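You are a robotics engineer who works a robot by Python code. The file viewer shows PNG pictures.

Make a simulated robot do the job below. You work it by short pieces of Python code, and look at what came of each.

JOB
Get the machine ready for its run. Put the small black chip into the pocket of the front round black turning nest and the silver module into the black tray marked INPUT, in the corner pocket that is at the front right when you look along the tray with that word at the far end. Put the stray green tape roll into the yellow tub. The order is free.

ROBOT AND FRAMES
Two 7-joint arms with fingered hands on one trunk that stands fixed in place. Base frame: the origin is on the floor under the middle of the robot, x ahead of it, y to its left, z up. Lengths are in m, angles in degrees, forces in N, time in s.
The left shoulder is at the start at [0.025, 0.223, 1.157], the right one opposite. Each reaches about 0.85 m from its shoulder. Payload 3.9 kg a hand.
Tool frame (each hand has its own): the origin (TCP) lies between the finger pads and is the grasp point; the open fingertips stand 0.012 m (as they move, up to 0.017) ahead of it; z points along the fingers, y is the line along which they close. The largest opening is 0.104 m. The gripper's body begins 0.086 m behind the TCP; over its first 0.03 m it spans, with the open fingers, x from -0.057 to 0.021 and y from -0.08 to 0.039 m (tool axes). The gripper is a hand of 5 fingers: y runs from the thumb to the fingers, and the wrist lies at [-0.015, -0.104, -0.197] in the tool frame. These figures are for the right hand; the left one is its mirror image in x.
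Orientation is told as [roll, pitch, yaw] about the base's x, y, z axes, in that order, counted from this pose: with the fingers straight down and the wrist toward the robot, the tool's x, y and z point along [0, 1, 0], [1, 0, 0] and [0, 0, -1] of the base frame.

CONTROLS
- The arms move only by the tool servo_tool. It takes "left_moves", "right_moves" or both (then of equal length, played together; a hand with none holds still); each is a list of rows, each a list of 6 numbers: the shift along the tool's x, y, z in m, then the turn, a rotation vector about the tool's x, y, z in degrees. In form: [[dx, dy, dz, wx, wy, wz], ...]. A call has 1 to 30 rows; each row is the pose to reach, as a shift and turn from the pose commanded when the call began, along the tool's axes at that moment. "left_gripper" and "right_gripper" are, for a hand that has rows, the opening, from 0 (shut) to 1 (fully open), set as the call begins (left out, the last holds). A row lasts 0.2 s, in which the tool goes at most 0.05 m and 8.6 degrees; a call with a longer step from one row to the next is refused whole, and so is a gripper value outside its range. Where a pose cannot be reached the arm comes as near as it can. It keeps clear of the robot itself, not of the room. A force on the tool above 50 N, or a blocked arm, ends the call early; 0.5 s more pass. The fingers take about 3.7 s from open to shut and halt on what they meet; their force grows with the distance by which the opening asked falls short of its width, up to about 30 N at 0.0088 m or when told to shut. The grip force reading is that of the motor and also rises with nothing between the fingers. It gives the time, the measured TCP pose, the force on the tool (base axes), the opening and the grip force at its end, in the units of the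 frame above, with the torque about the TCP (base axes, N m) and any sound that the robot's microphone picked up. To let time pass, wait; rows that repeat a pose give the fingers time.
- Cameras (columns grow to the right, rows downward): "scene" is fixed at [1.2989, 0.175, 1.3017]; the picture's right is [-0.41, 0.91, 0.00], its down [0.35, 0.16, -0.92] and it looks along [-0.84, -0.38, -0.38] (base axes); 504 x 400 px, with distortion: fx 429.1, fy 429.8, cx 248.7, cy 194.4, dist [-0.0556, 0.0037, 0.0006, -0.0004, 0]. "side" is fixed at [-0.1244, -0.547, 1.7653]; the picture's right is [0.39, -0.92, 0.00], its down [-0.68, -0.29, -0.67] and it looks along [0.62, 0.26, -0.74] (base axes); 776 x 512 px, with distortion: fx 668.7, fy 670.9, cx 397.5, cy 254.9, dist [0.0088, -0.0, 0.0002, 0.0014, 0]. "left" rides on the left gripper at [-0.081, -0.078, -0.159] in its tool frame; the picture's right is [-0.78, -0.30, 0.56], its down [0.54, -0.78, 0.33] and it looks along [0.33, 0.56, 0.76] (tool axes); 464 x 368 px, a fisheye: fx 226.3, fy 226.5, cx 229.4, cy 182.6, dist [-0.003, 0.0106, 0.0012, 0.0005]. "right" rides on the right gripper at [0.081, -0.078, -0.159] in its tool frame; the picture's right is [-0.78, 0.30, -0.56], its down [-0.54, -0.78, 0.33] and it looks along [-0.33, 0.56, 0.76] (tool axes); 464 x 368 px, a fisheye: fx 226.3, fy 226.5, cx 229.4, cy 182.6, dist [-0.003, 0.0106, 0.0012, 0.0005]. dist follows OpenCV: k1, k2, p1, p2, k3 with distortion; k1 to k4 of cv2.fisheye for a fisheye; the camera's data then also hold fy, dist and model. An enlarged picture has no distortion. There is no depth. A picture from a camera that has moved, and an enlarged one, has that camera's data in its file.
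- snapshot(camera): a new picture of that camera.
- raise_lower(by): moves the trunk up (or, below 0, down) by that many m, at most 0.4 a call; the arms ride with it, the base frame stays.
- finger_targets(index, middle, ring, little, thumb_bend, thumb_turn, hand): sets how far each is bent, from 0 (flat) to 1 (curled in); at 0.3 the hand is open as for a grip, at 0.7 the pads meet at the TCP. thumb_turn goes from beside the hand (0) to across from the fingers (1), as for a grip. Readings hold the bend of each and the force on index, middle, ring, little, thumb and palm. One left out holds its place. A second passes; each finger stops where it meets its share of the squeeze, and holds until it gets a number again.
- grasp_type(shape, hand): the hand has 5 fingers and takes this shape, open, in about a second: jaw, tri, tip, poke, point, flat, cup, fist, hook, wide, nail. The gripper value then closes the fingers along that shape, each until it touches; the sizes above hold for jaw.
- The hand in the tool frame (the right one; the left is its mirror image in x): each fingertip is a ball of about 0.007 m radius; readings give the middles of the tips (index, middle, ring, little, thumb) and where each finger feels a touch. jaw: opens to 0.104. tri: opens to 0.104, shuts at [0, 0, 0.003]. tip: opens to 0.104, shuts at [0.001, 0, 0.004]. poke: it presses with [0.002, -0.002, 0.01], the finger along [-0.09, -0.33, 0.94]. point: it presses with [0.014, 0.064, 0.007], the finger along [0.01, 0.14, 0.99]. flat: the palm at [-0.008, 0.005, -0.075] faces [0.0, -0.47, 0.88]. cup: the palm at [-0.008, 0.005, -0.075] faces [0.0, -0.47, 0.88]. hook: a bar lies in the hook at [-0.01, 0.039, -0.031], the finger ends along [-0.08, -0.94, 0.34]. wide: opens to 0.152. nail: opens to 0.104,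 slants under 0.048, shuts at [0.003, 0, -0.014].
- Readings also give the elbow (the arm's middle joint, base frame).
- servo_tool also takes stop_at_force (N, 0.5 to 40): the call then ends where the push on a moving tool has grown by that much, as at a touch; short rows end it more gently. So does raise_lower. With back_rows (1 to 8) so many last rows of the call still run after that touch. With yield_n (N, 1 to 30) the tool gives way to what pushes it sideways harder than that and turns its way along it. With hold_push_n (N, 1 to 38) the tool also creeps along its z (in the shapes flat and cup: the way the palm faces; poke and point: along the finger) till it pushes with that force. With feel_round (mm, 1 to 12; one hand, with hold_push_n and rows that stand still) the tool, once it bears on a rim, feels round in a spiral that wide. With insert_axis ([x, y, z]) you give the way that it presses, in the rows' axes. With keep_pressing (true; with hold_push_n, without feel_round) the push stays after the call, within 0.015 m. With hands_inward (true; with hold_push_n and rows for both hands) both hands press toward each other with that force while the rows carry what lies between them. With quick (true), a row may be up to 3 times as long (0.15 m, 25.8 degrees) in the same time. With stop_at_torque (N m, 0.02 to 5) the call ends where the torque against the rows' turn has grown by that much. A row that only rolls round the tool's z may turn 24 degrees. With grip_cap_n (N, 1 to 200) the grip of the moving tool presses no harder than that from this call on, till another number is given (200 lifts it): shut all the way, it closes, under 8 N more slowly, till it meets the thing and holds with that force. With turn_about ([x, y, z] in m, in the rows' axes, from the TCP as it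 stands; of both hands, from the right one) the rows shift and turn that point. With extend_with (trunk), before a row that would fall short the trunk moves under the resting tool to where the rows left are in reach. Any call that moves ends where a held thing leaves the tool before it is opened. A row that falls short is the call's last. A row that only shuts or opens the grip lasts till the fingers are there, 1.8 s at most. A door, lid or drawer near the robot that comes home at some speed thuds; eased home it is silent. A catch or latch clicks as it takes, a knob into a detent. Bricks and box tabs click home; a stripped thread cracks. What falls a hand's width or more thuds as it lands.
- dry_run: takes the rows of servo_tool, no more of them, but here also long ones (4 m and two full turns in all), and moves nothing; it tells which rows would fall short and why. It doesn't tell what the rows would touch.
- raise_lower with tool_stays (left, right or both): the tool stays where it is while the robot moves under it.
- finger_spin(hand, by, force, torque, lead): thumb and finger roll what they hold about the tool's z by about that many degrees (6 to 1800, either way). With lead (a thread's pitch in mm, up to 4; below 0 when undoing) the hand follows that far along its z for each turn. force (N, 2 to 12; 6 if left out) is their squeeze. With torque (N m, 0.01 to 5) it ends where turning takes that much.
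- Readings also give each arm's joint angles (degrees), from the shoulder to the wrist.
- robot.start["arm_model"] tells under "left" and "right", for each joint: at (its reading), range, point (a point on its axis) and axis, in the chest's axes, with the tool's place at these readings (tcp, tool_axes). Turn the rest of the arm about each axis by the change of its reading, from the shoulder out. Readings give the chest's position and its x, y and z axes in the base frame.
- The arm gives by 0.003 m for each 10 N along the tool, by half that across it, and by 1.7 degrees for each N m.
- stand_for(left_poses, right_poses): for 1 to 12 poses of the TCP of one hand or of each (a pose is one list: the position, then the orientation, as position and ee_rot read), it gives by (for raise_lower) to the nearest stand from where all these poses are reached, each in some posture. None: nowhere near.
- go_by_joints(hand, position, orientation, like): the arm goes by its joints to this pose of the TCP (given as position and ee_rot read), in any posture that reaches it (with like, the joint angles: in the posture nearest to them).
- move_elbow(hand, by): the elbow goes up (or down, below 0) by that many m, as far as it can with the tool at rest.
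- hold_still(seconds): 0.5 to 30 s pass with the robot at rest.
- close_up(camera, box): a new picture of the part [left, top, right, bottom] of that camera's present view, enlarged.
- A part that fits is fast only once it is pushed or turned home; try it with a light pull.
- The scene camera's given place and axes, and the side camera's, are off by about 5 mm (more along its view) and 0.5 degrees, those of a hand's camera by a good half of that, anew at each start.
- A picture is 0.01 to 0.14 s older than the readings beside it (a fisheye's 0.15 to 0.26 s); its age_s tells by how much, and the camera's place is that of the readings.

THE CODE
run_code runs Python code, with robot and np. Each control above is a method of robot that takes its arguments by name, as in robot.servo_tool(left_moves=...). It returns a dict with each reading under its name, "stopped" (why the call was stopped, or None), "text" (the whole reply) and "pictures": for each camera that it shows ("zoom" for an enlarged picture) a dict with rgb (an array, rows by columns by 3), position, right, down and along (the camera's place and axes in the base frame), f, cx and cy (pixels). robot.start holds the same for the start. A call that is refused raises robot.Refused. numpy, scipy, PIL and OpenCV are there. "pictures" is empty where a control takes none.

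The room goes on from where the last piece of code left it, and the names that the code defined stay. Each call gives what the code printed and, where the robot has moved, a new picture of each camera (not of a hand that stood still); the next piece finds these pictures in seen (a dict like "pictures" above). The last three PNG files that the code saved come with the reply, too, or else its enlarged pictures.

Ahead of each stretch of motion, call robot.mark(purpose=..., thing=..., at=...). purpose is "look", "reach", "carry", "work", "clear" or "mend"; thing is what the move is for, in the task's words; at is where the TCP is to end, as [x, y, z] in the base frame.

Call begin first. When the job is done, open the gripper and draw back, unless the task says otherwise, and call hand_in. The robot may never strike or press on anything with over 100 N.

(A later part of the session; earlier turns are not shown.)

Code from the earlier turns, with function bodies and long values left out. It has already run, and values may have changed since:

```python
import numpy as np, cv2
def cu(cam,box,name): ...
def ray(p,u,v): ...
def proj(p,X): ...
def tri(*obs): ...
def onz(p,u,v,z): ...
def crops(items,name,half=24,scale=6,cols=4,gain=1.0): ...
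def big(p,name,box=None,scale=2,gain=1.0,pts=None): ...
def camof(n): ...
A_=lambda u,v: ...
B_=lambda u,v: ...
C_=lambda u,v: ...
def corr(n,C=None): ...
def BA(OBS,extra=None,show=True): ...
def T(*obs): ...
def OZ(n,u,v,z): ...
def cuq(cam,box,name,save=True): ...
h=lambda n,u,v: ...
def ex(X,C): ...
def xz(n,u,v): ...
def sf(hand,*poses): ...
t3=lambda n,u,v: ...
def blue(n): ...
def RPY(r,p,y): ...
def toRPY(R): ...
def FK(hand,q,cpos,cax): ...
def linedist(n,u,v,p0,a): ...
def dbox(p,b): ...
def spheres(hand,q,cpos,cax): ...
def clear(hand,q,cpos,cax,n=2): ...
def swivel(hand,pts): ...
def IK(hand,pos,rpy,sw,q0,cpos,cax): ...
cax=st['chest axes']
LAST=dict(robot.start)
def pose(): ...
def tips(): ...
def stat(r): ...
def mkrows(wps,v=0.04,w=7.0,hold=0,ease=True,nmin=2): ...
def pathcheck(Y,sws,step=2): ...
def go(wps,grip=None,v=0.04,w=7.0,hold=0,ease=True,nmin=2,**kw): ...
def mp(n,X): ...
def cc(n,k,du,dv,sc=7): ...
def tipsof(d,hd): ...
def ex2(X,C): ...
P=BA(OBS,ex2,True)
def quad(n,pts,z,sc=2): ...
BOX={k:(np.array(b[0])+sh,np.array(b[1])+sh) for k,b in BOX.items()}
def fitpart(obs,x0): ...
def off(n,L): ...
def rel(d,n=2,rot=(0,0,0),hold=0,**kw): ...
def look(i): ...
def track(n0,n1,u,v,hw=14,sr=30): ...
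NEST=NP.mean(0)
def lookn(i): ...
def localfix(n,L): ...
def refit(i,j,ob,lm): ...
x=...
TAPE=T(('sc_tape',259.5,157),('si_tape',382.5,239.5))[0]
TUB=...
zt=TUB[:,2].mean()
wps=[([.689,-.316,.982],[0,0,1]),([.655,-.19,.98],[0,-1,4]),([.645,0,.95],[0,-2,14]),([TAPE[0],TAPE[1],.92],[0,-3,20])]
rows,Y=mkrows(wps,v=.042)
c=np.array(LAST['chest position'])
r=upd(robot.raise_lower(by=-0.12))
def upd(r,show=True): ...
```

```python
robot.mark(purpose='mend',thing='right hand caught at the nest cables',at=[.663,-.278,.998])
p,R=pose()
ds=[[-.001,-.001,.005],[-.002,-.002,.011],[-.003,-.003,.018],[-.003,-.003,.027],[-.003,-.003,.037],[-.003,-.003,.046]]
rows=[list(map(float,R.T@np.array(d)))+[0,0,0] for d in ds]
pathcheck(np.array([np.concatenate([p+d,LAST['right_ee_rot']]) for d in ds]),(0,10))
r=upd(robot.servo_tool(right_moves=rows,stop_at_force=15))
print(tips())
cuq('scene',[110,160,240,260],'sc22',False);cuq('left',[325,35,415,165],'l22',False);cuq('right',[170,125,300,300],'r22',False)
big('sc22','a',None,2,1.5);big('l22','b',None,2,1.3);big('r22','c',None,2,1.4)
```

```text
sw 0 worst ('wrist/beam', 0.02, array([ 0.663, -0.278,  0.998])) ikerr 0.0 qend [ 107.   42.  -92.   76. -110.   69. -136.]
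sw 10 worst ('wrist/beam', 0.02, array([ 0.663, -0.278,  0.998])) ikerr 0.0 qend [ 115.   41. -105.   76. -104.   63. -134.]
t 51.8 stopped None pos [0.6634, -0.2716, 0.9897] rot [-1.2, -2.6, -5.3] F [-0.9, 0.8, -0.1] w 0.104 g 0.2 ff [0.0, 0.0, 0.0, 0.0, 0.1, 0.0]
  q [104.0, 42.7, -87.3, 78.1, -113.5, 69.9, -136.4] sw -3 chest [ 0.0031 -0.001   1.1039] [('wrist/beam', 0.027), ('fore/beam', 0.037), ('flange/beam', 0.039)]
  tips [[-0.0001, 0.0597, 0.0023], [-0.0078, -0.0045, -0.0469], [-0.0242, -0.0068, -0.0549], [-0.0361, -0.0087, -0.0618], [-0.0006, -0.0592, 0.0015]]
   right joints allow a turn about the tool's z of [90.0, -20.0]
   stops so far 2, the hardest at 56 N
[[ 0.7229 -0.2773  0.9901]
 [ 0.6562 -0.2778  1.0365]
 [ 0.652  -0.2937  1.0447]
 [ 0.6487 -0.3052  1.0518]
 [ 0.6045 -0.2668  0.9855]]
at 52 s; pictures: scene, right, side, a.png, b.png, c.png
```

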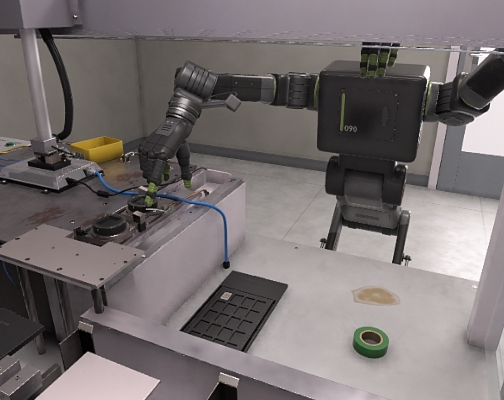

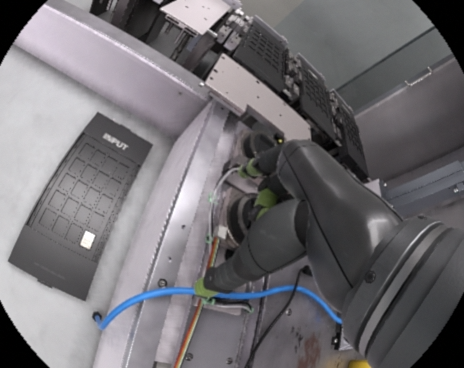

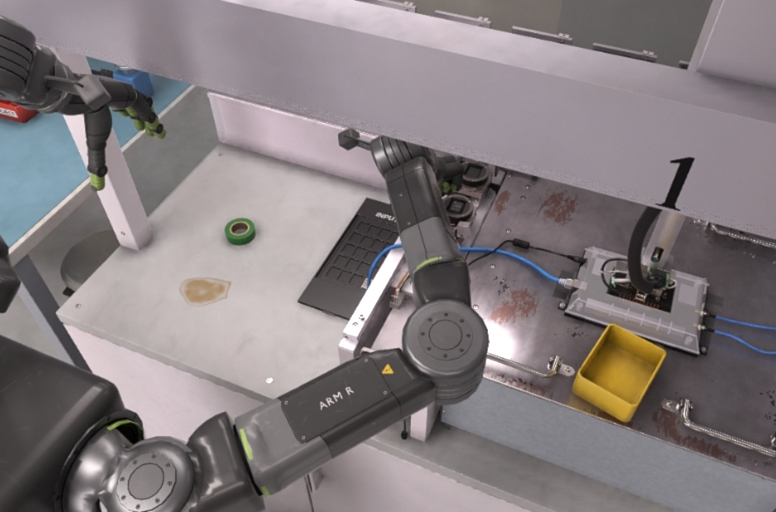

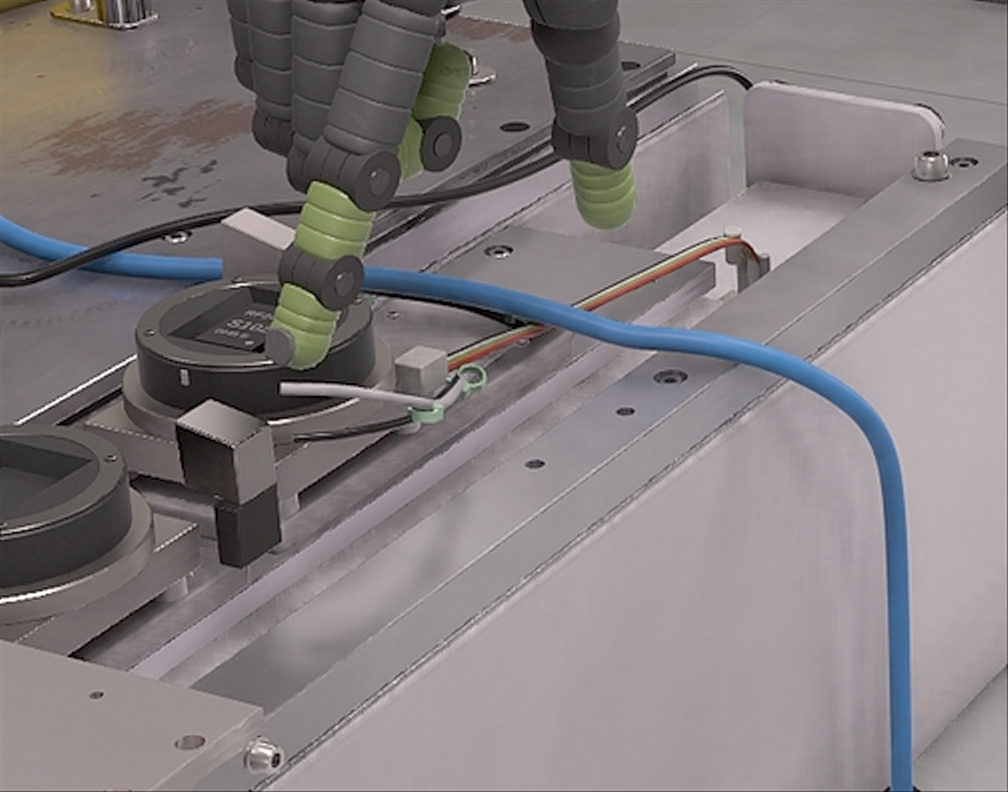

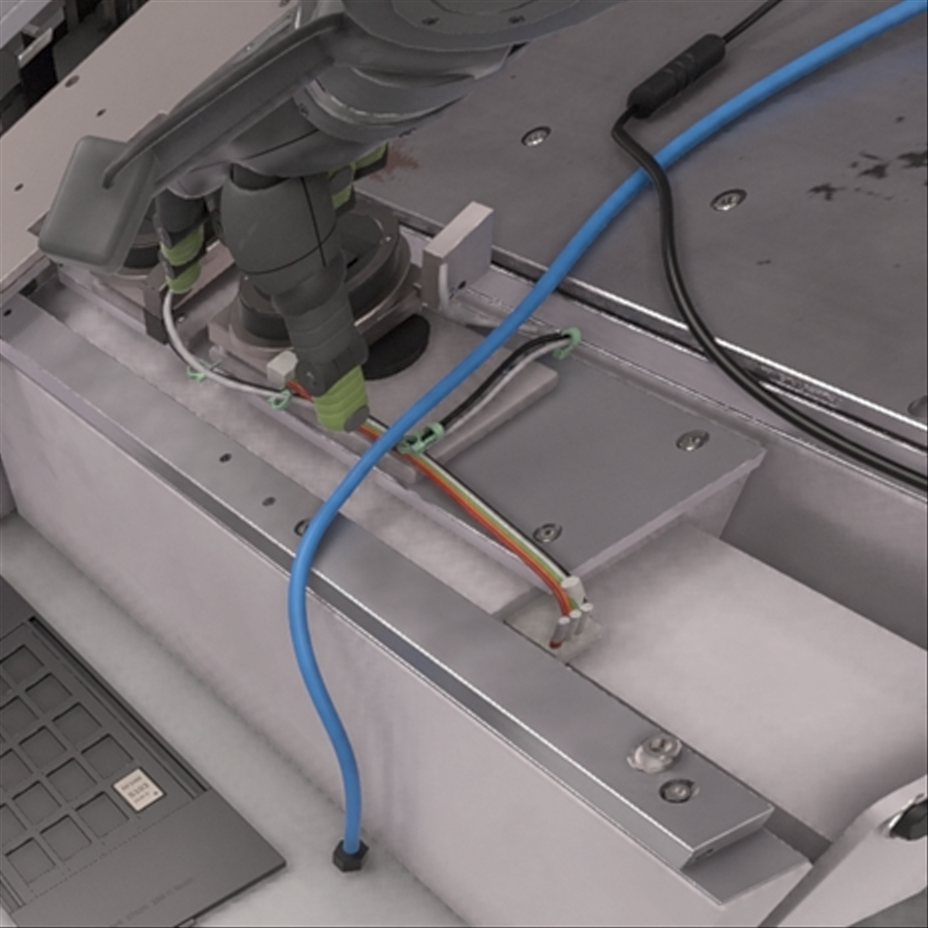

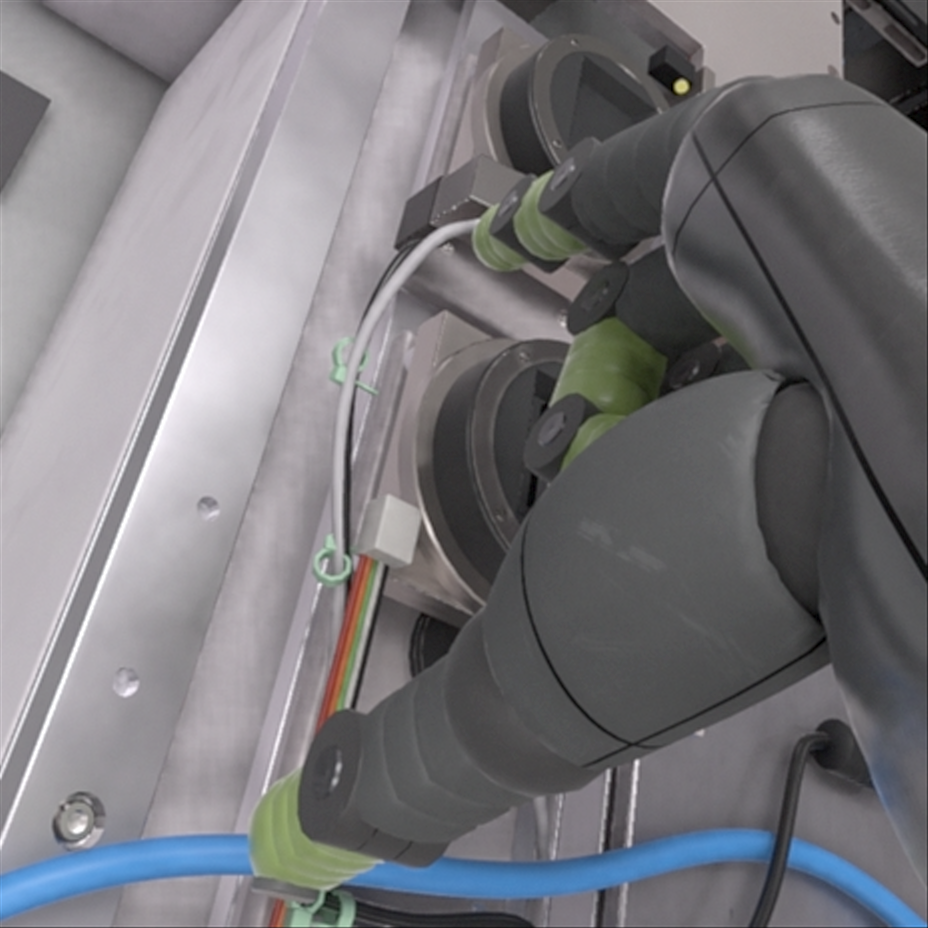

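```python
BOX['lhand']=(np.array([.28,-.075,1.195]),np.array([.448,.11,1.45]))
wps=[([.660,-.262,.996],[-1,-2.7,-4.5]),([.652,-.18,.99],[0,-3,0]),([.645,-.05,.93],[0,-3,10]),([TAPE[0]-.002,TAPE[1]-.02,.835],[0,-3,19]),([TAPE[0],TAPE[1],.80],[0,-3,20])]
rows,Y=mkrows(wps+[([TAPE[0],TAPE[1],.768],[0,-3,20])],v=.04);dr=robot.dry_run(right_moves=rows)['text'];print(len(rows),dr);pathcheck(Y,(-15,0,20));print(Y[:4])
assert dr.startswith('every row')
robot.mark(purpose='reach',thing='green tape roll',at=[float(TAPE[0]),float(TAPE[1]),.770])
r=go(wps,v=.04)
print(tips())
cuq('right',[130,130,290,310],'r23',False);cuq('scene',[335,290,415,368],'sc23',False)
circ=TAPE+.031*np.array([[np.cos(a),np.sin(a),0] for a in np.linspace(0,6.283,13)])
big('r23','a',None,2,1.2,mp('r23',np.vstack([circ,TAPE,tips()[[0,4]]])));big('sc23','b',None,2,1.2,mp('sc23',np.vstack([circ,TAPE,tips()[[0,4]]])))
```

```text
15 every row is in reach
right fingertips at the last pose, as now bent (base frame): [[0.707, 0.154, 0.768], [0.649, 0.124, 0.814], [0.651, 0.107, 0.821], [0.654, 0.095, 0.828], [0.596, 0.113, 0.762]]
sw -15 worst ('wrist/beam', 0.022, array([ 0.659, -0.259,  0.996])) ikerr 0.0 qend [  79.  -12.  -84.   38. -134.   49. -139.]
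sw 0 worst ('wrist/beam', 0.022, array([ 0.659, -0.259,  0.996])) ikerr 0.0 qend [  83.  -12.  -97.   38. -122.   45. -135.]
sw 20 worst ('wrist/beam', 0.022, array([ 0.659, -0.259,  0.996])) ikerr 0.0 qend [  89.  -14. -115.   38. -107.   39. -131.]
[[ 0.6594 -0.259   0.996  -0.9488 -2.7192 -4.2911]
 [ 0.6556 -0.2288  0.9947 -0.4491 -2.8796 -2.5805]
 [ 0.6527 -0.1909  0.9913 -0.0307 -2.9924 -0.6483]
 [ 0.6501 -0.1537  0.9839  0.     -3.      1.8452]]
t 55.8 stopped None pos [0.6512, 0.1331, 0.7984] rot [-0.1, -2.7, 20.0] F [0.2, 0.2, 0.4] w 0.102 g 0.0 ff [0.0, 0.1, 0.0, 0.1, 0.1, 0.0]
  q [86.1, -9.3, -94.2, 44.2, -123.5, 50.1, -133.4] sw -1 chest [0.004  0.0011 1.1022] [('elbow/wall', 0.083), ('elbow/endpl', 0.086), ('elbow/bolt', 0.09)]
  tips [[0.0004, 0.0569, 0.0039], [-0.0078, -0.0045, -0.0469], [-0.0242, -0.0068, -0.0549], [-0.0361, -0.0087, -0.0618], [-0.0006, -0.0592, 0.0015]]
   right joints allow a turn about the tool's z of [30.0, -20.0]
   stops so far 2, the hardest at 56 N
[[0.7046 0.153  0.7972]
 [0.6475 0.1236 0.845 ]
 [0.6506 0.1072 0.853 ]
 [0.6526 0.0953 0.8598]
 [0.5959 0.1123 0.7941]]
at 56 s; pictures: scene, right, side, a.png, b.png
```

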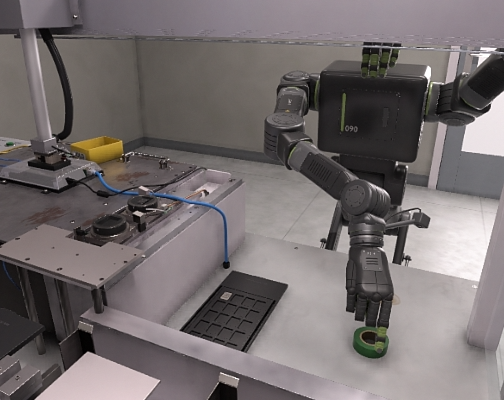

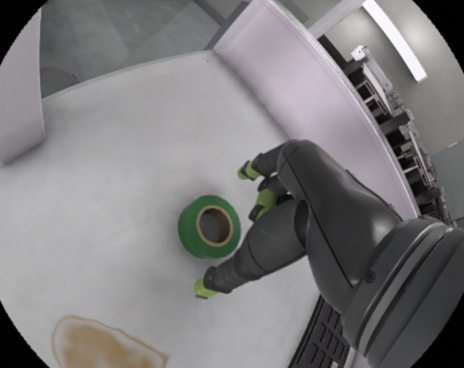

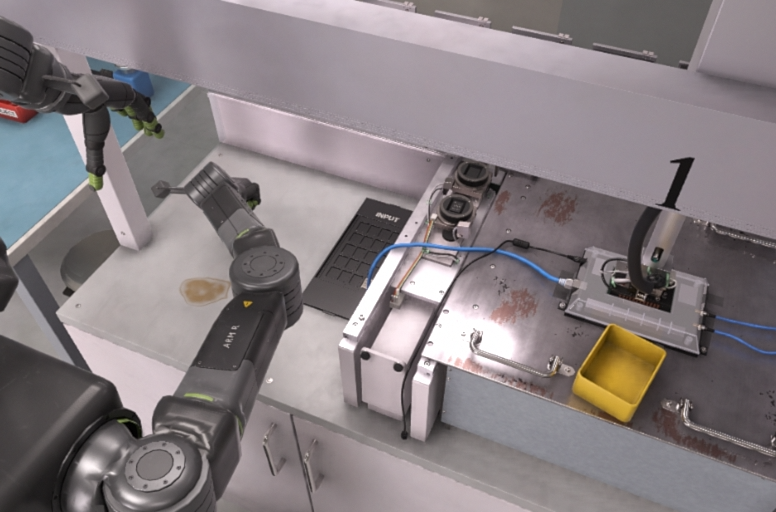

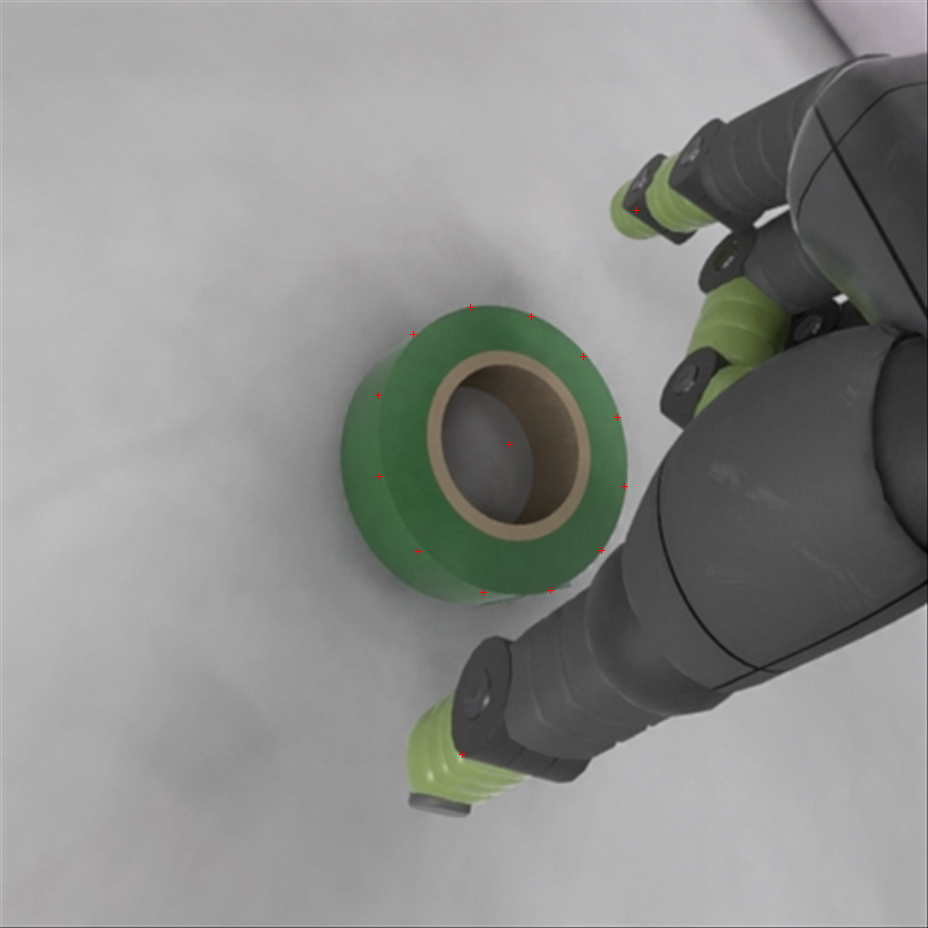

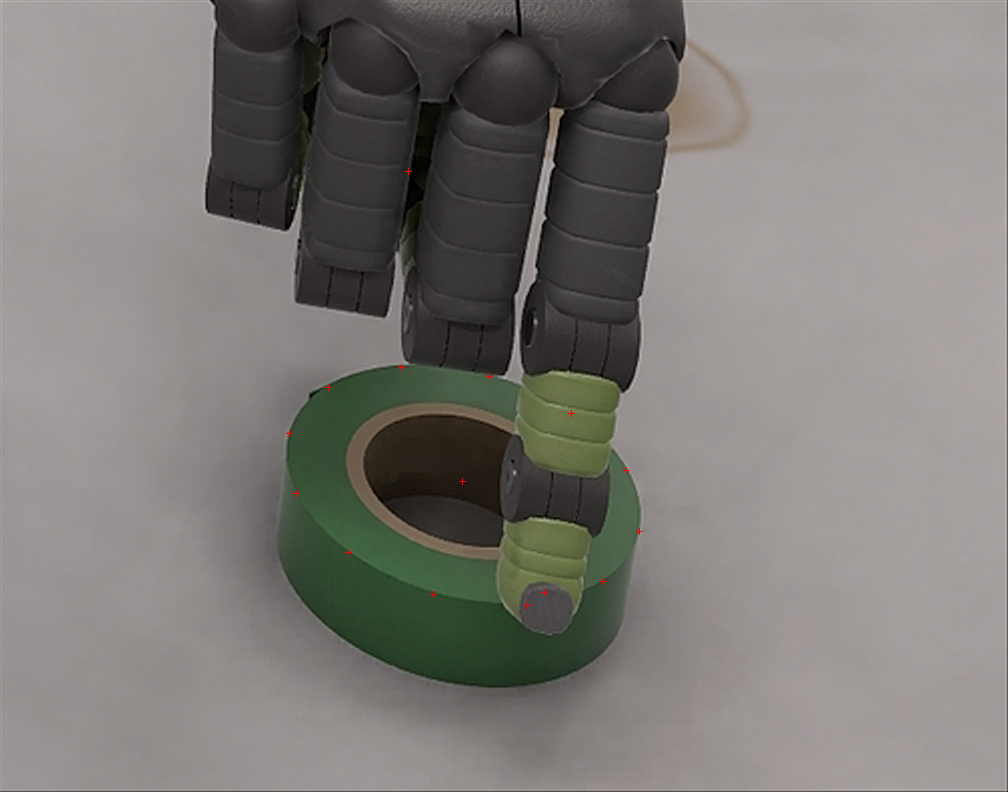

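```python
p,R=pose()
r=go([(p+[.003,.0012,-.0272],LAST['right_ee_rot'])],v=.012,grip=0.082/0.104)
print(tips(),tips()[[0,4]].mean(0)-TAPE)
cuq('right',[160,130,300,300],'r24',False);cuq('scene',[335,300,415,378],'sc24',False)
big('r24','a',None,2,1.2,mp('r24',np.vstack([circ,TAPE,tips()[[0,4]]])));big('sc24','b',None,2,1.2,mp('sc24',np.vstack([circ,TAPE,tips()[[0,4]]])))
```

```text
t 57.3 stopped None pos [0.6558, 0.1358, 0.7721] rot [-0.1, -2.7, 20.0] F [-0.4, 0.7, -1.0] w 0.0888 g 0.1 ff [0.0, 0.0, 0.0, 0.1, 0.0, 0.0]
  q [83.3, -12.0, -94.9, 37.7, -123.3, 46.4, -136.0] sw -2 chest [0.004  0.0012 1.1022] [('elbow/wall', 0.085), ('palm/table', 0.088), ('elbow/endpl', 0.09)]
  tips [[0.0003, 0.047, 0.0054], [-0.0086, -0.003, -0.0473], [-0.0242, -0.0068, -0.0549], [-0.036, -0.008, -0.0622], [0.0, -0.0478, 0.0033]]
   right joints allow a turn about the tool's z of [20.0, -20.0]
   stops so far 2, the hardest at 56 N
[[0.7001 0.1522 0.7689]
 [0.6538 0.126  0.8192]
 [0.6552 0.1099 0.8267]
 [0.6578 0.0983 0.8339]
 [0.6111 0.1195 0.7666]] [ 0.0017  0.0017 -0.0054]
at 58 s; pictures: scene, right, side, a.png, b.png
```

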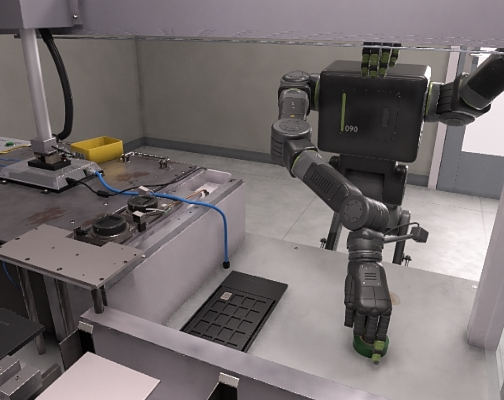

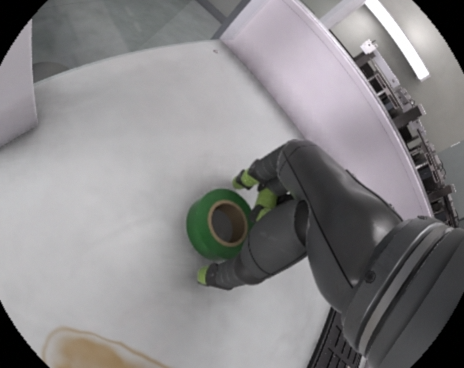

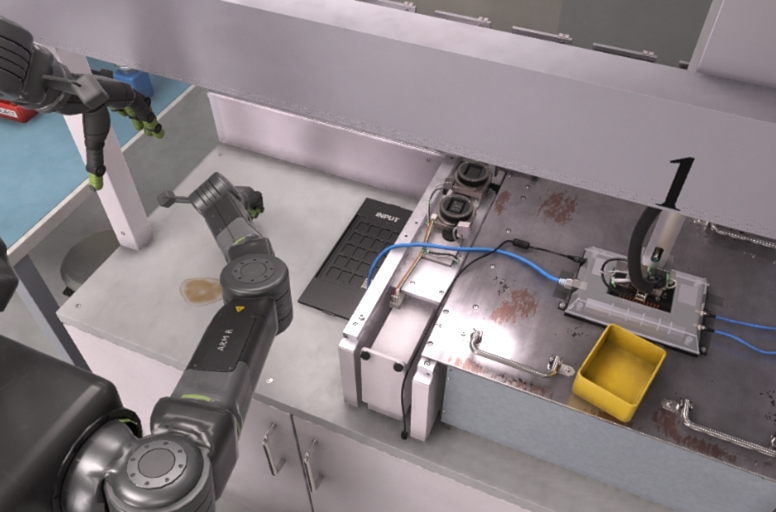

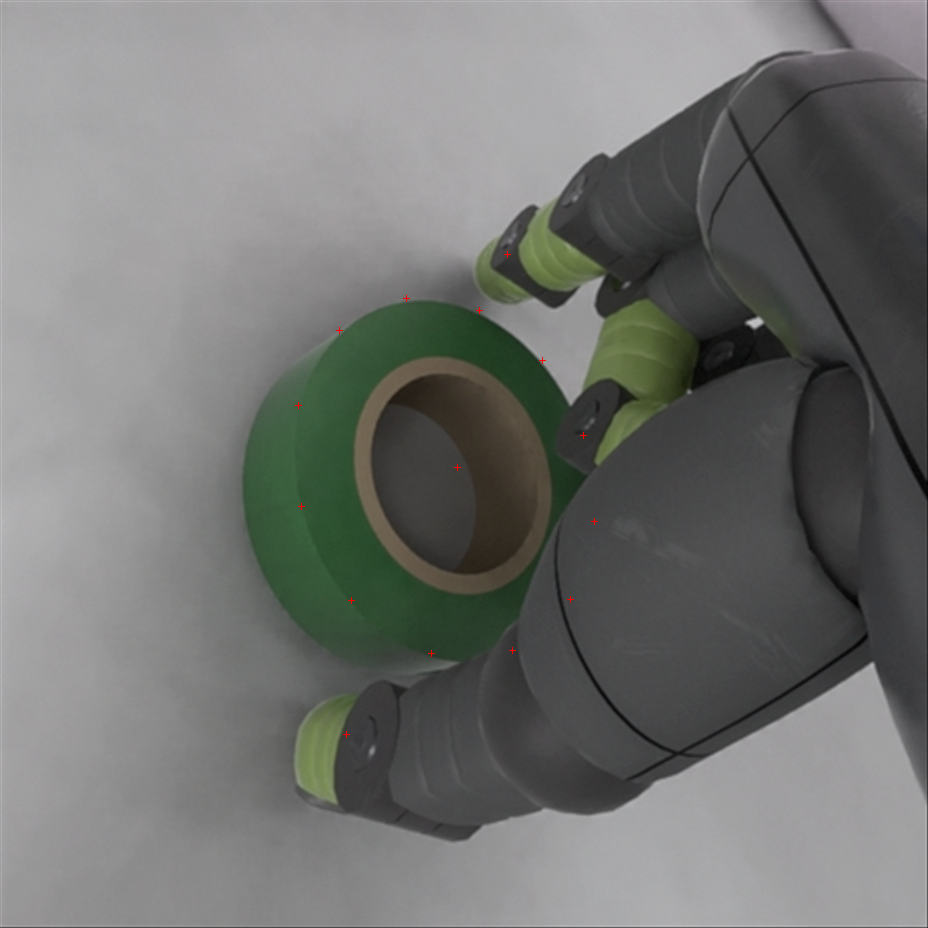

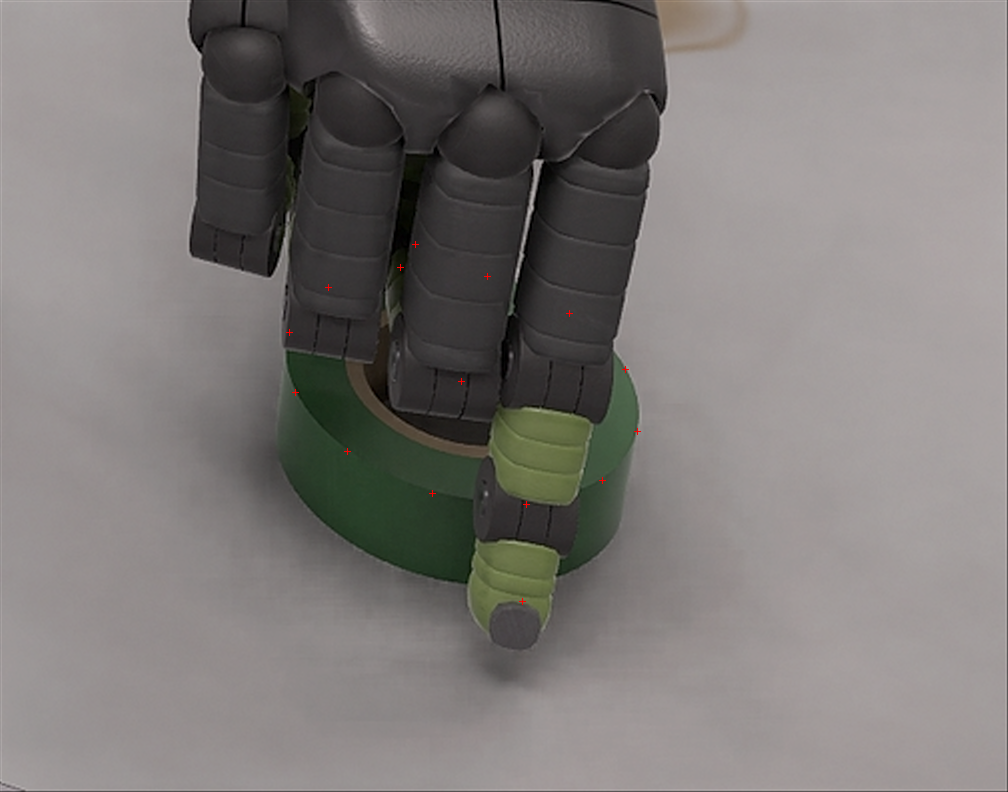

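```python
r=upd(robot.servo_tool(right_moves=[[0,-.002,.001,0,0,0]]*2,right_gripper=0,grip_cap_n=8))
print(tips())
assert 0.05<r['right_width']<0.068 and min(r['right_finger forces'][0],r['right_finger forces'][4])>2
TC=TUB.mean(0)
robot.mark(purpose='carry',thing='green tape roll',at=[float(TC[0]),float(TC[1]),.97])
r=rel([-.002,-.001,.03],3)
cuq('right',[160,130,300,300],'r25',False);cuq('scene',[335,285,415,363],'sc25',False)
big('r25','a',None,2,1.2);big('sc25','b',None,2,1.2)
wps=[([.58,.02,.87],[0,-3,8]),([.52,-.11,.965],[0,-3,-2]),([.485,-.22,1.015],[0,-3,-10]),([.46,-.38,1.032],[0,-3,-26]),([.46,-.54,1.035],[0,-3,-43]),([TC[0],TC[1],1.03],[0,-3,-50])]
rows,Y=mkrows(wps,v=.04);dr=robot.dry_run(right_moves=rows)['text'];print(len(rows),dr);pathcheck(Y,(-20,0,20),1)
```

```text
t 58.8 stopped None pos [0.6539, 0.1332, 0.7699] rot [-0.1, -2.7, 20.0] F [0.0, 0.7, -0.6] w 0.0637 g 0.1 ff [0.1, 0.0, 0.0, 0.0, 0.1, 0.1]
  q [83.3, -11.3, -95.2, 39.2, -123.9, 46.7, -134.9] sw -2 chest [0.004  0.0012 1.1022] [('elbow/wall', 0.081), ('palm/table', 0.086), ('elbow/endpl', 0.087)]
  tips [[0.0003, 0.0406, 0.0033], [-0.0086, -0.003, -0.0473], [-0.0245, -0.0071, -0.0555], [-0.036, -0.008, -0.0622], [-0.0005, -0.0362, 0.0028]]
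   right joints allow a turn about the tool's z of [30.0, -20.0]
   stops so far 2, the hardest at 56 N
[[0.6921 0.1474 0.7685]
 [0.6519 0.1234 0.817 ]
 [0.6531 0.1069 0.825 ]
 [0.6559 0.0957 0.8317]
 [0.6202 0.1204 0.7654]]
Traceback (most recent call last):
  File "code50", line 4, in <module>
    assert 0.05<r['right_width']<0.068 and min(r['right_finger forces'][0],r['right_finger forces'][4])>2
           ^^^^^^^^^^^^^^^^^^^^^^^^^^^^^^^^^^^^^^^^^^^^^^^^^^^^^^^^^^^^^^^^^^^^^^^^^^^^^^^^^^^^^^^^^^^^^^
AssertionError
at 59 s; pictures: scene, right, side
```

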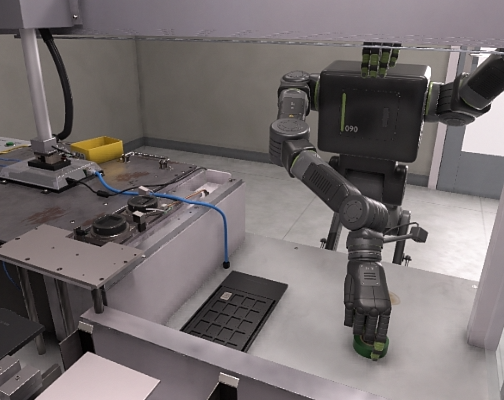

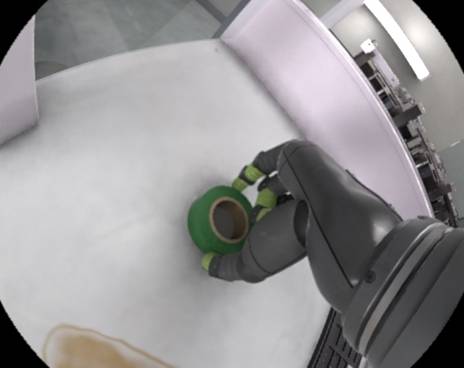

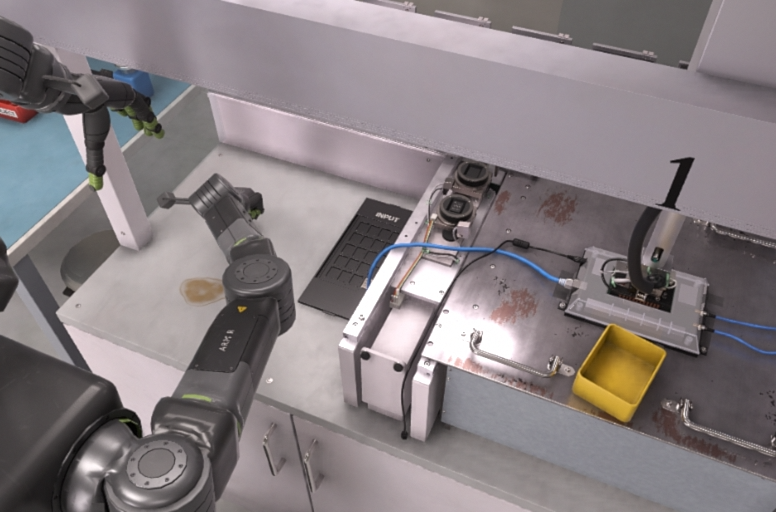

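```python
r=upd(robot.servo_tool(right_moves=[[0,0,0,0,0,0]],right_gripper=0,grip_cap_n=8))
print(tips())
assert 0.05<r['right_width']<0.068 and min(r['right_finger forces'][0],r['right_finger forces'][4])>2
TC=TUB.mean(0)
robot.mark(purpose='carry',thing='green tape roll',at=[float(TC[0]),float(TC[1]),.97])
r=rel([-.002,-.001,.03],3)
cuq('right',[160,130,300,300],'r25',False);cuq('scene',[335,285,415,363],'sc25',False)
big('r25','a',None,2,1.2);big('sc25','b',None,2,1.2)
wps=[([.58,.02,.87],[0,-3,8]),([.52,-.11,.965],[0,-3,-2]),([.485,-.22,1.015],[0,-3,-10]),([.46,-.38,1.032],[0,-3,-26]),([.46,-.54,1.035],[0,-3,-43]),([TC[0],TC[1],1.03],[0,-3,-50])]
rows,Y=mkrows(wps,v=.04);dr=robot.dry_run(right_moves=rows)['text'];print(len(rows),dr);pathcheck(Y,(-20,0,20),1)
```

```text
t 59.6 stopped None pos [0.6539, 0.1332, 0.7699] rot [-0.1, -2.7, 20.0] F [0.7, 0.6, -0.2] w 0.0572 g 8.5 ff [6.6, 0.0, 0.0, 0.0, 6.6, 0.0]
  q [83.3, -11.3, -95.2, 39.1, -123.9, 46.7, -134.9] sw -2 chest [0.004  0.0012 1.1022] [('elbow/wall', 0.081), ('palm/table', 0.086), ('elbow/endpl', 0.087)]
  tips [[0.0, 0.0358, 0.0038], [-0.0092, -0.004, -0.0511], [-0.0255, -0.0074, -0.0591], [-0.0364, -0.0082, -0.0652], [-0.0001, -0.0341, 0.0029]]
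   left_mean force [0.1, -0.33, 0.05]
   right_mean force [0.04, -0.18, -0.08]
   right_touch [[0.0, 0.0315, 0.0039], None, None, None, [0.0003, -0.0283, 0.0035]]
   right joints allow a turn about the tool's z of [30.0, -20.0]
   stops so far 2, the hardest at 56 N
[[0.6877 0.1455 0.7678]
 [0.651  0.1224 0.8208]
 [0.653  0.1059 0.8286]
 [0.6557 0.0952 0.8347]
 [0.6221 0.1215 0.7654]]
t 60.8 stopped None pos [0.6516, 0.1337, 0.8014] rot [-0.3, -2.8, 19.9] F [0.0, 0.0, -0.9] w 0.0549 g 7.9 ff [7.4, 0.0, 0.0, 0.0, 7.3, 0.1]
  q [86.4, -9.4, -94.4, 43.9, -122.9, 50.0, -133.7] sw -1 chest [0.0041 0.0012 1.1022] [('elbow/wall', 0.085), ('elbow/endpl', 0.088), ('elbow/bolt', 0.091)]
  tips [[0.0, 0.0358, 0.0038], [-0.0098, -0.0023, -0.0575], [-0.0248, -0.0045, -0.0655], [-0.0369, -0.0058, -0.0702], [-0.0001, -0.0341, 0.0029]]
   right_touch [[0.0004, 0.0309, 0.0031], None, None, None, [-0.0006, -0.0287, 0.0036]]
   right joints allow a turn about the tool's z of [30.0, -20.0]
   stops so far 2, the hardest at 56 N
24 every row is in reach
right fingertips at the last pose, as now bent (base frame): [[0.49, -0.663, 1.024], [0.456, -0.638, 1.084], [0.442, -0.646, 1.091], [0.432, -0.653, 1.096], [0.445, -0.61, 1.022]]
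sw -20 worst ('elbow/endpl', 0.001, array([0.591, 0.04 , 0.857])) ikerr 0.0 qend [  83.   83.  -53.   86. -124.   87. -134.]
sw 0 worst ('cam/lhand', 0.006, array([ 0.498, -0.173,  0.999])) ikerr 0.0 qend [ 165.   80. -147.   86. -112.   76. -128.]
sw 20 worst ('cam/lhand', 0.006, array([ 0.498, -0.173,  0.999])) ikerr 0.1 qend [ 165.   80. -147.   86. -112.   76. -128.]
at 61 s; pictures: scene, right, side, a.png, b.png
```

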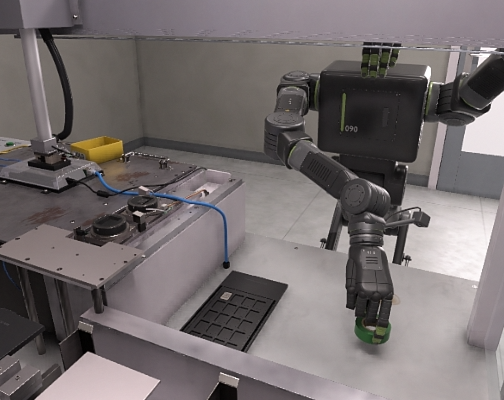

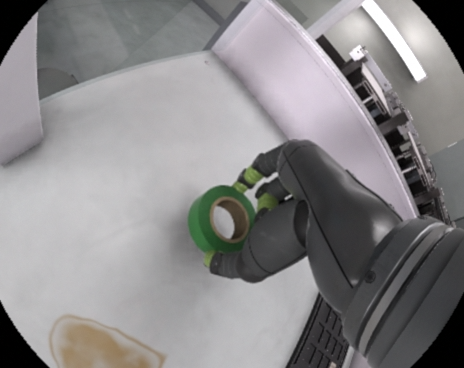

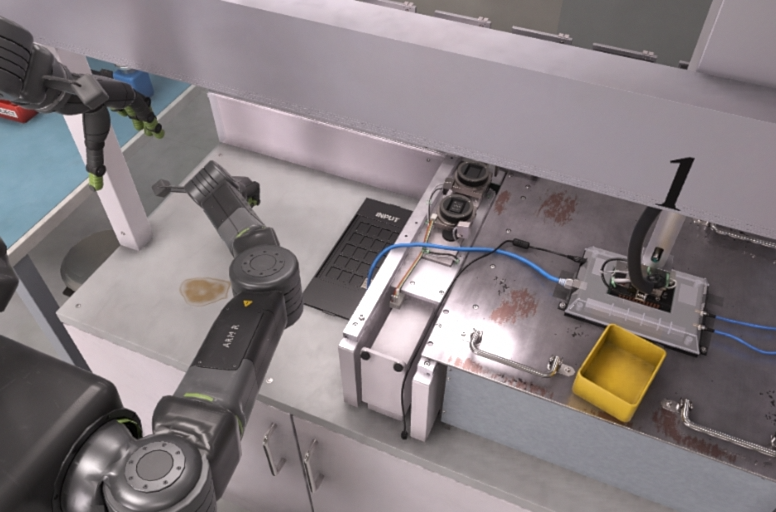

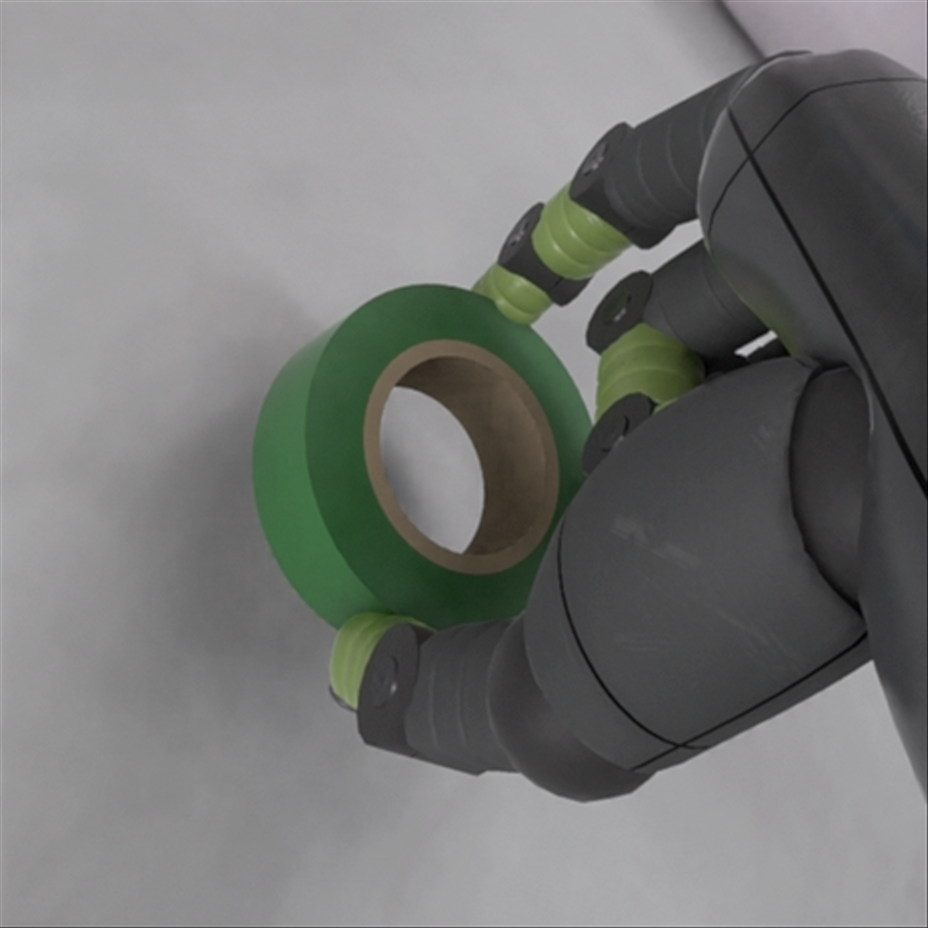

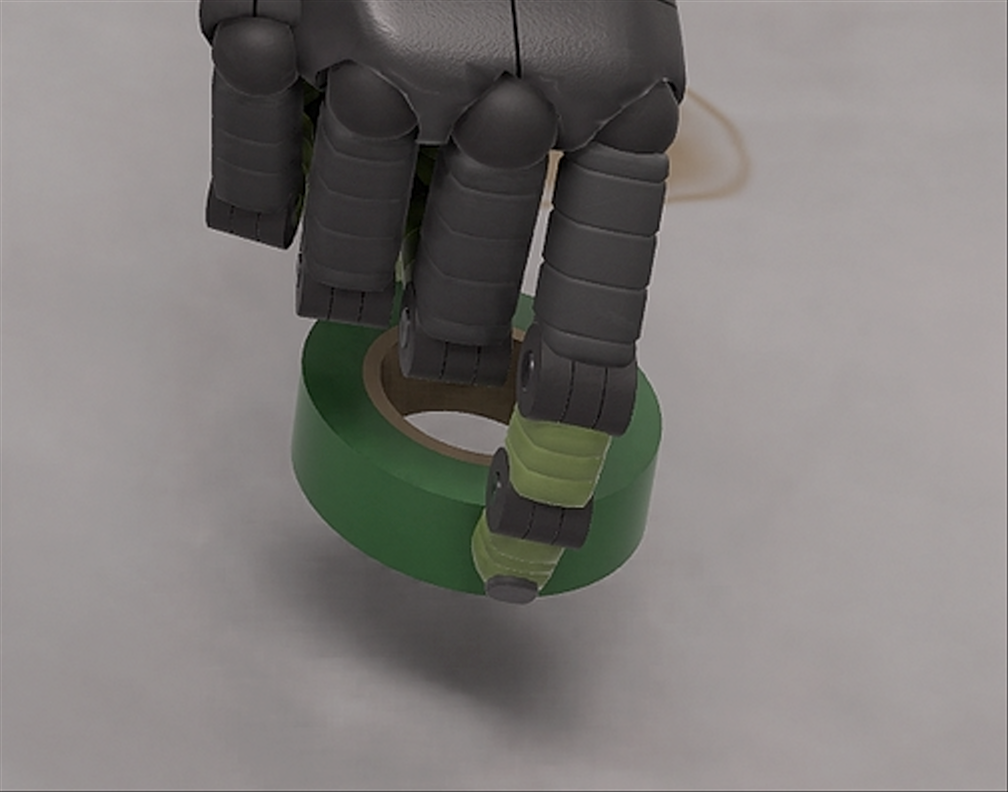

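```python
r=upd(robot.raise_lower(by=0.06))
lp=np.array(LAST['left_position']);print(lp)
BOX['lhand']=(lp+[-.09,-.115,-.014],lp+[.078,.07,.24])
wps=[([.585,.02,.91],[0,-3,8]),([.52,-.11,.975],[0,-3,-2]),([.485,-.22,1.015],[0,-3,-10]),([.46,-.38,1.032],[0,-3,-26]),([.46,-.54,1.035],[0,-3,-43]),([TC[0],TC[1],1.03],[0,-3,-50])]
rows,Y=mkrows(wps,v=.04);dr=robot.dry_run(right_moves=rows)['text'];print(len(rows),dr);pathcheck(Y,(-20,0,20),1)
print('roll clearance',min((min(dbox(y[:3]+[.04*np.cos(a),.04*np.sin(a),-.016],b) for a in np.arange(0,6.3,.5) for y in Y),k) for k,b in BOX.items()))
cuq('side',[440,280,720,460],'si_tub2',False);big('si_tub2','a',None,1.3,1.1,mp('si_tub2',TUB))
```

```text
t 62.1 stopped None pos [0.6518, 0.1338, 0.8588] rot [-0.3, -2.5, 20.0] F [0.4, -0.4, -0.7] w 0.0549 g 8.2 ff [7.4, 0.0, 0.0, 0.1, 7.2, 0.0]
  q [85.0, -13.7, -102.3, 33.7, -110.8, 44.6, -139.5] sw 8 chest [-0.0124  0.0017  1.1629] [('elbow/lhand', 0.036), ('upper/lhand', 0.052), ('fore/lhand', 0.054)]
  tips [[0.0, 0.0358, 0.0038], [-0.0092, -0.0016, -0.0588], [-0.0248, -0.0045, -0.0655], [-0.0368, -0.0049, -0.0696], [-0.0001, -0.0341, 0.0029]]
   right_touch [[0.0003, 0.0316, 0.0042], None, None, None, [0.0001, -0.0294, 0.0028]]
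   stops so far 2, the hardest at 56 N
[0.3733 0.0421 1.266 ]
23 every row is in reach
right fingertips at the last pose, as now bent (base frame): [[0.488, -0.663, 1.025], [0.454, -0.638, 1.086], [0.439, -0.646, 1.091], [0.43, -0.653, 1.096], [0.443, -0.61, 1.022]]
sw -20 worst ('cam/beam', 0.037, array([ 0.462, -0.594,  1.033])) ikerr 0.0 qend [  50.   79.  -28.   86. -130.   82. -132.]
sw 0 worst ('cam/beam', 0.037, array([ 0.462, -0.594,  1.033])) ikerr 0.0 qend [ 136.   83. -129.   86. -117.   71. -124.]
sw 20 worst ('cam/beam', 0.037, array([ 0.462, -0.594,  1.033])) ikerr 0.1 qend [ 151.   80. -147.   86. -114.   67. -123.]
roll clearance (np.float64(0.03849372947060381), 'handle')
at 62 s; pictures: scene, right, left, side, a.png
```

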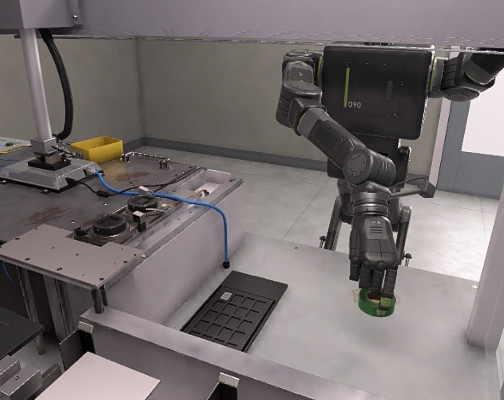

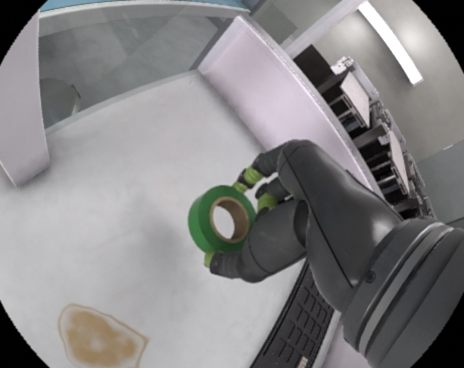

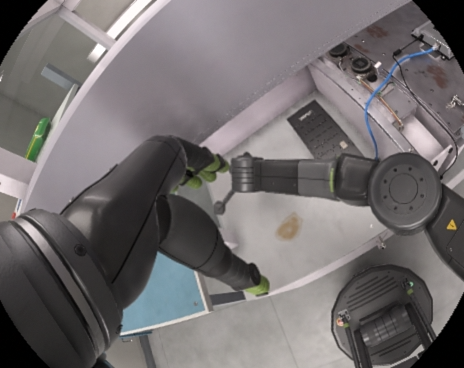

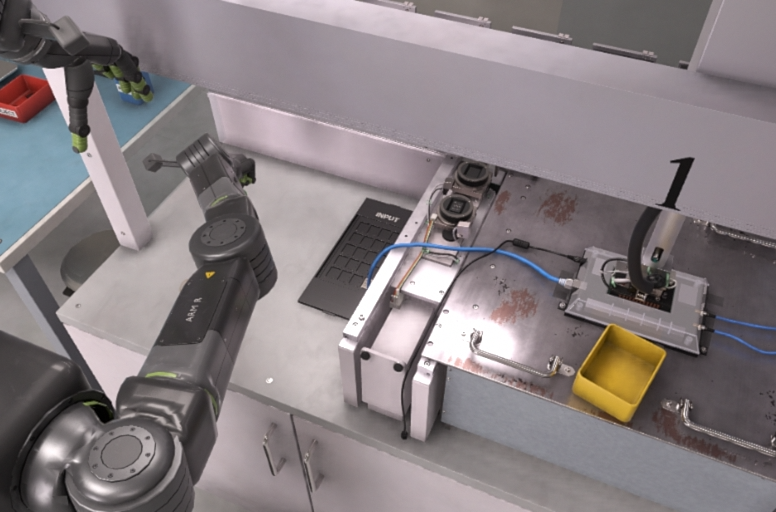

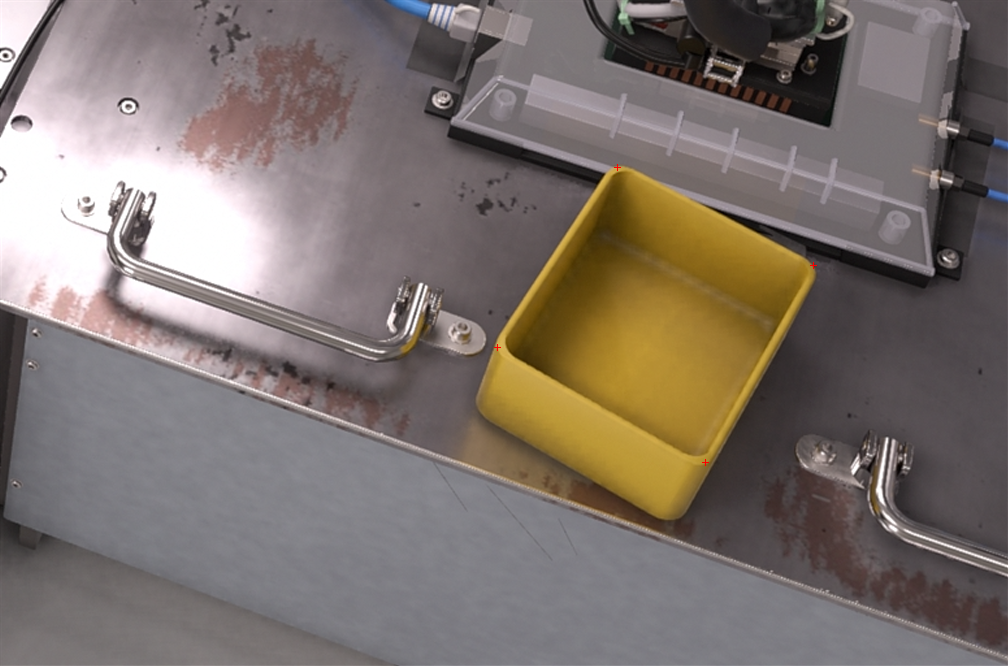

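```python
wps[-2]=([.46,-.54,1.035],[0,-3,-41]);wps[-1]=([TC[0],TC[1],1.028],[0,-3,-46.5])
r=go(wps,v=.04)
print(tips())
cuq('right',[150,125,310,310],'r26',False);cuq('scene',[60,95,135,170],'sc26',False);cuq('side',[560,290,700,430],'si26',False)
X=np.vstack([TUB,tips()[[0,4]]])
big('r26','a',None,2,1.2,mp('r26',X));big('sc26','b',None,2,1.3,mp('sc26',X));big('si26','c',None,1.3,1.2,mp('si26',X))
```

```text
t 67.9 stopped None pos [0.4638, -0.6363, 1.0244] rot [0.4, -3.1, -46.2] F [0.0, -0.7, -0.2] w 0.0551 g 8.3 ff [7.3, 0.0, 0.0, 0.0, 7.2, 0.0]
  q [97.7, 84.7, -85.6, 85.8, -120.0, 71.9, -130.2] sw -7 chest [-0.0163 -0.0027  1.163 ] [('cam/beam', 0.045), ('palm/col', 0.046), ('wrist/beam', 0.07)]
  tips [[0.0, 0.0358, 0.0038], [-0.0092, -0.0016, -0.0588], [-0.0245, -0.0036, -0.0641], [-0.0368, -0.0049, -0.0696], [-0.0001, -0.0341, 0.0029]]
   right_touch [[-0.0003, 0.0302, 0.0044], None, None, None, [0.0, -0.0287, 0.0029]]
   right joints allow a turn about the tool's z of [100.0, -30.0]
   stops so far 2, the hardest at 56 N
[[ 0.4887 -0.6622  1.0225]
 [ 0.4536 -0.6395  1.083 ]
 [ 0.4409 -0.6485  1.088 ]
 [ 0.4309 -0.6559  1.0934]
 [ 0.4403 -0.6119  1.0197]]
at 68 s; pictures: scene, right, side, a.png, b.png, c.png
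```

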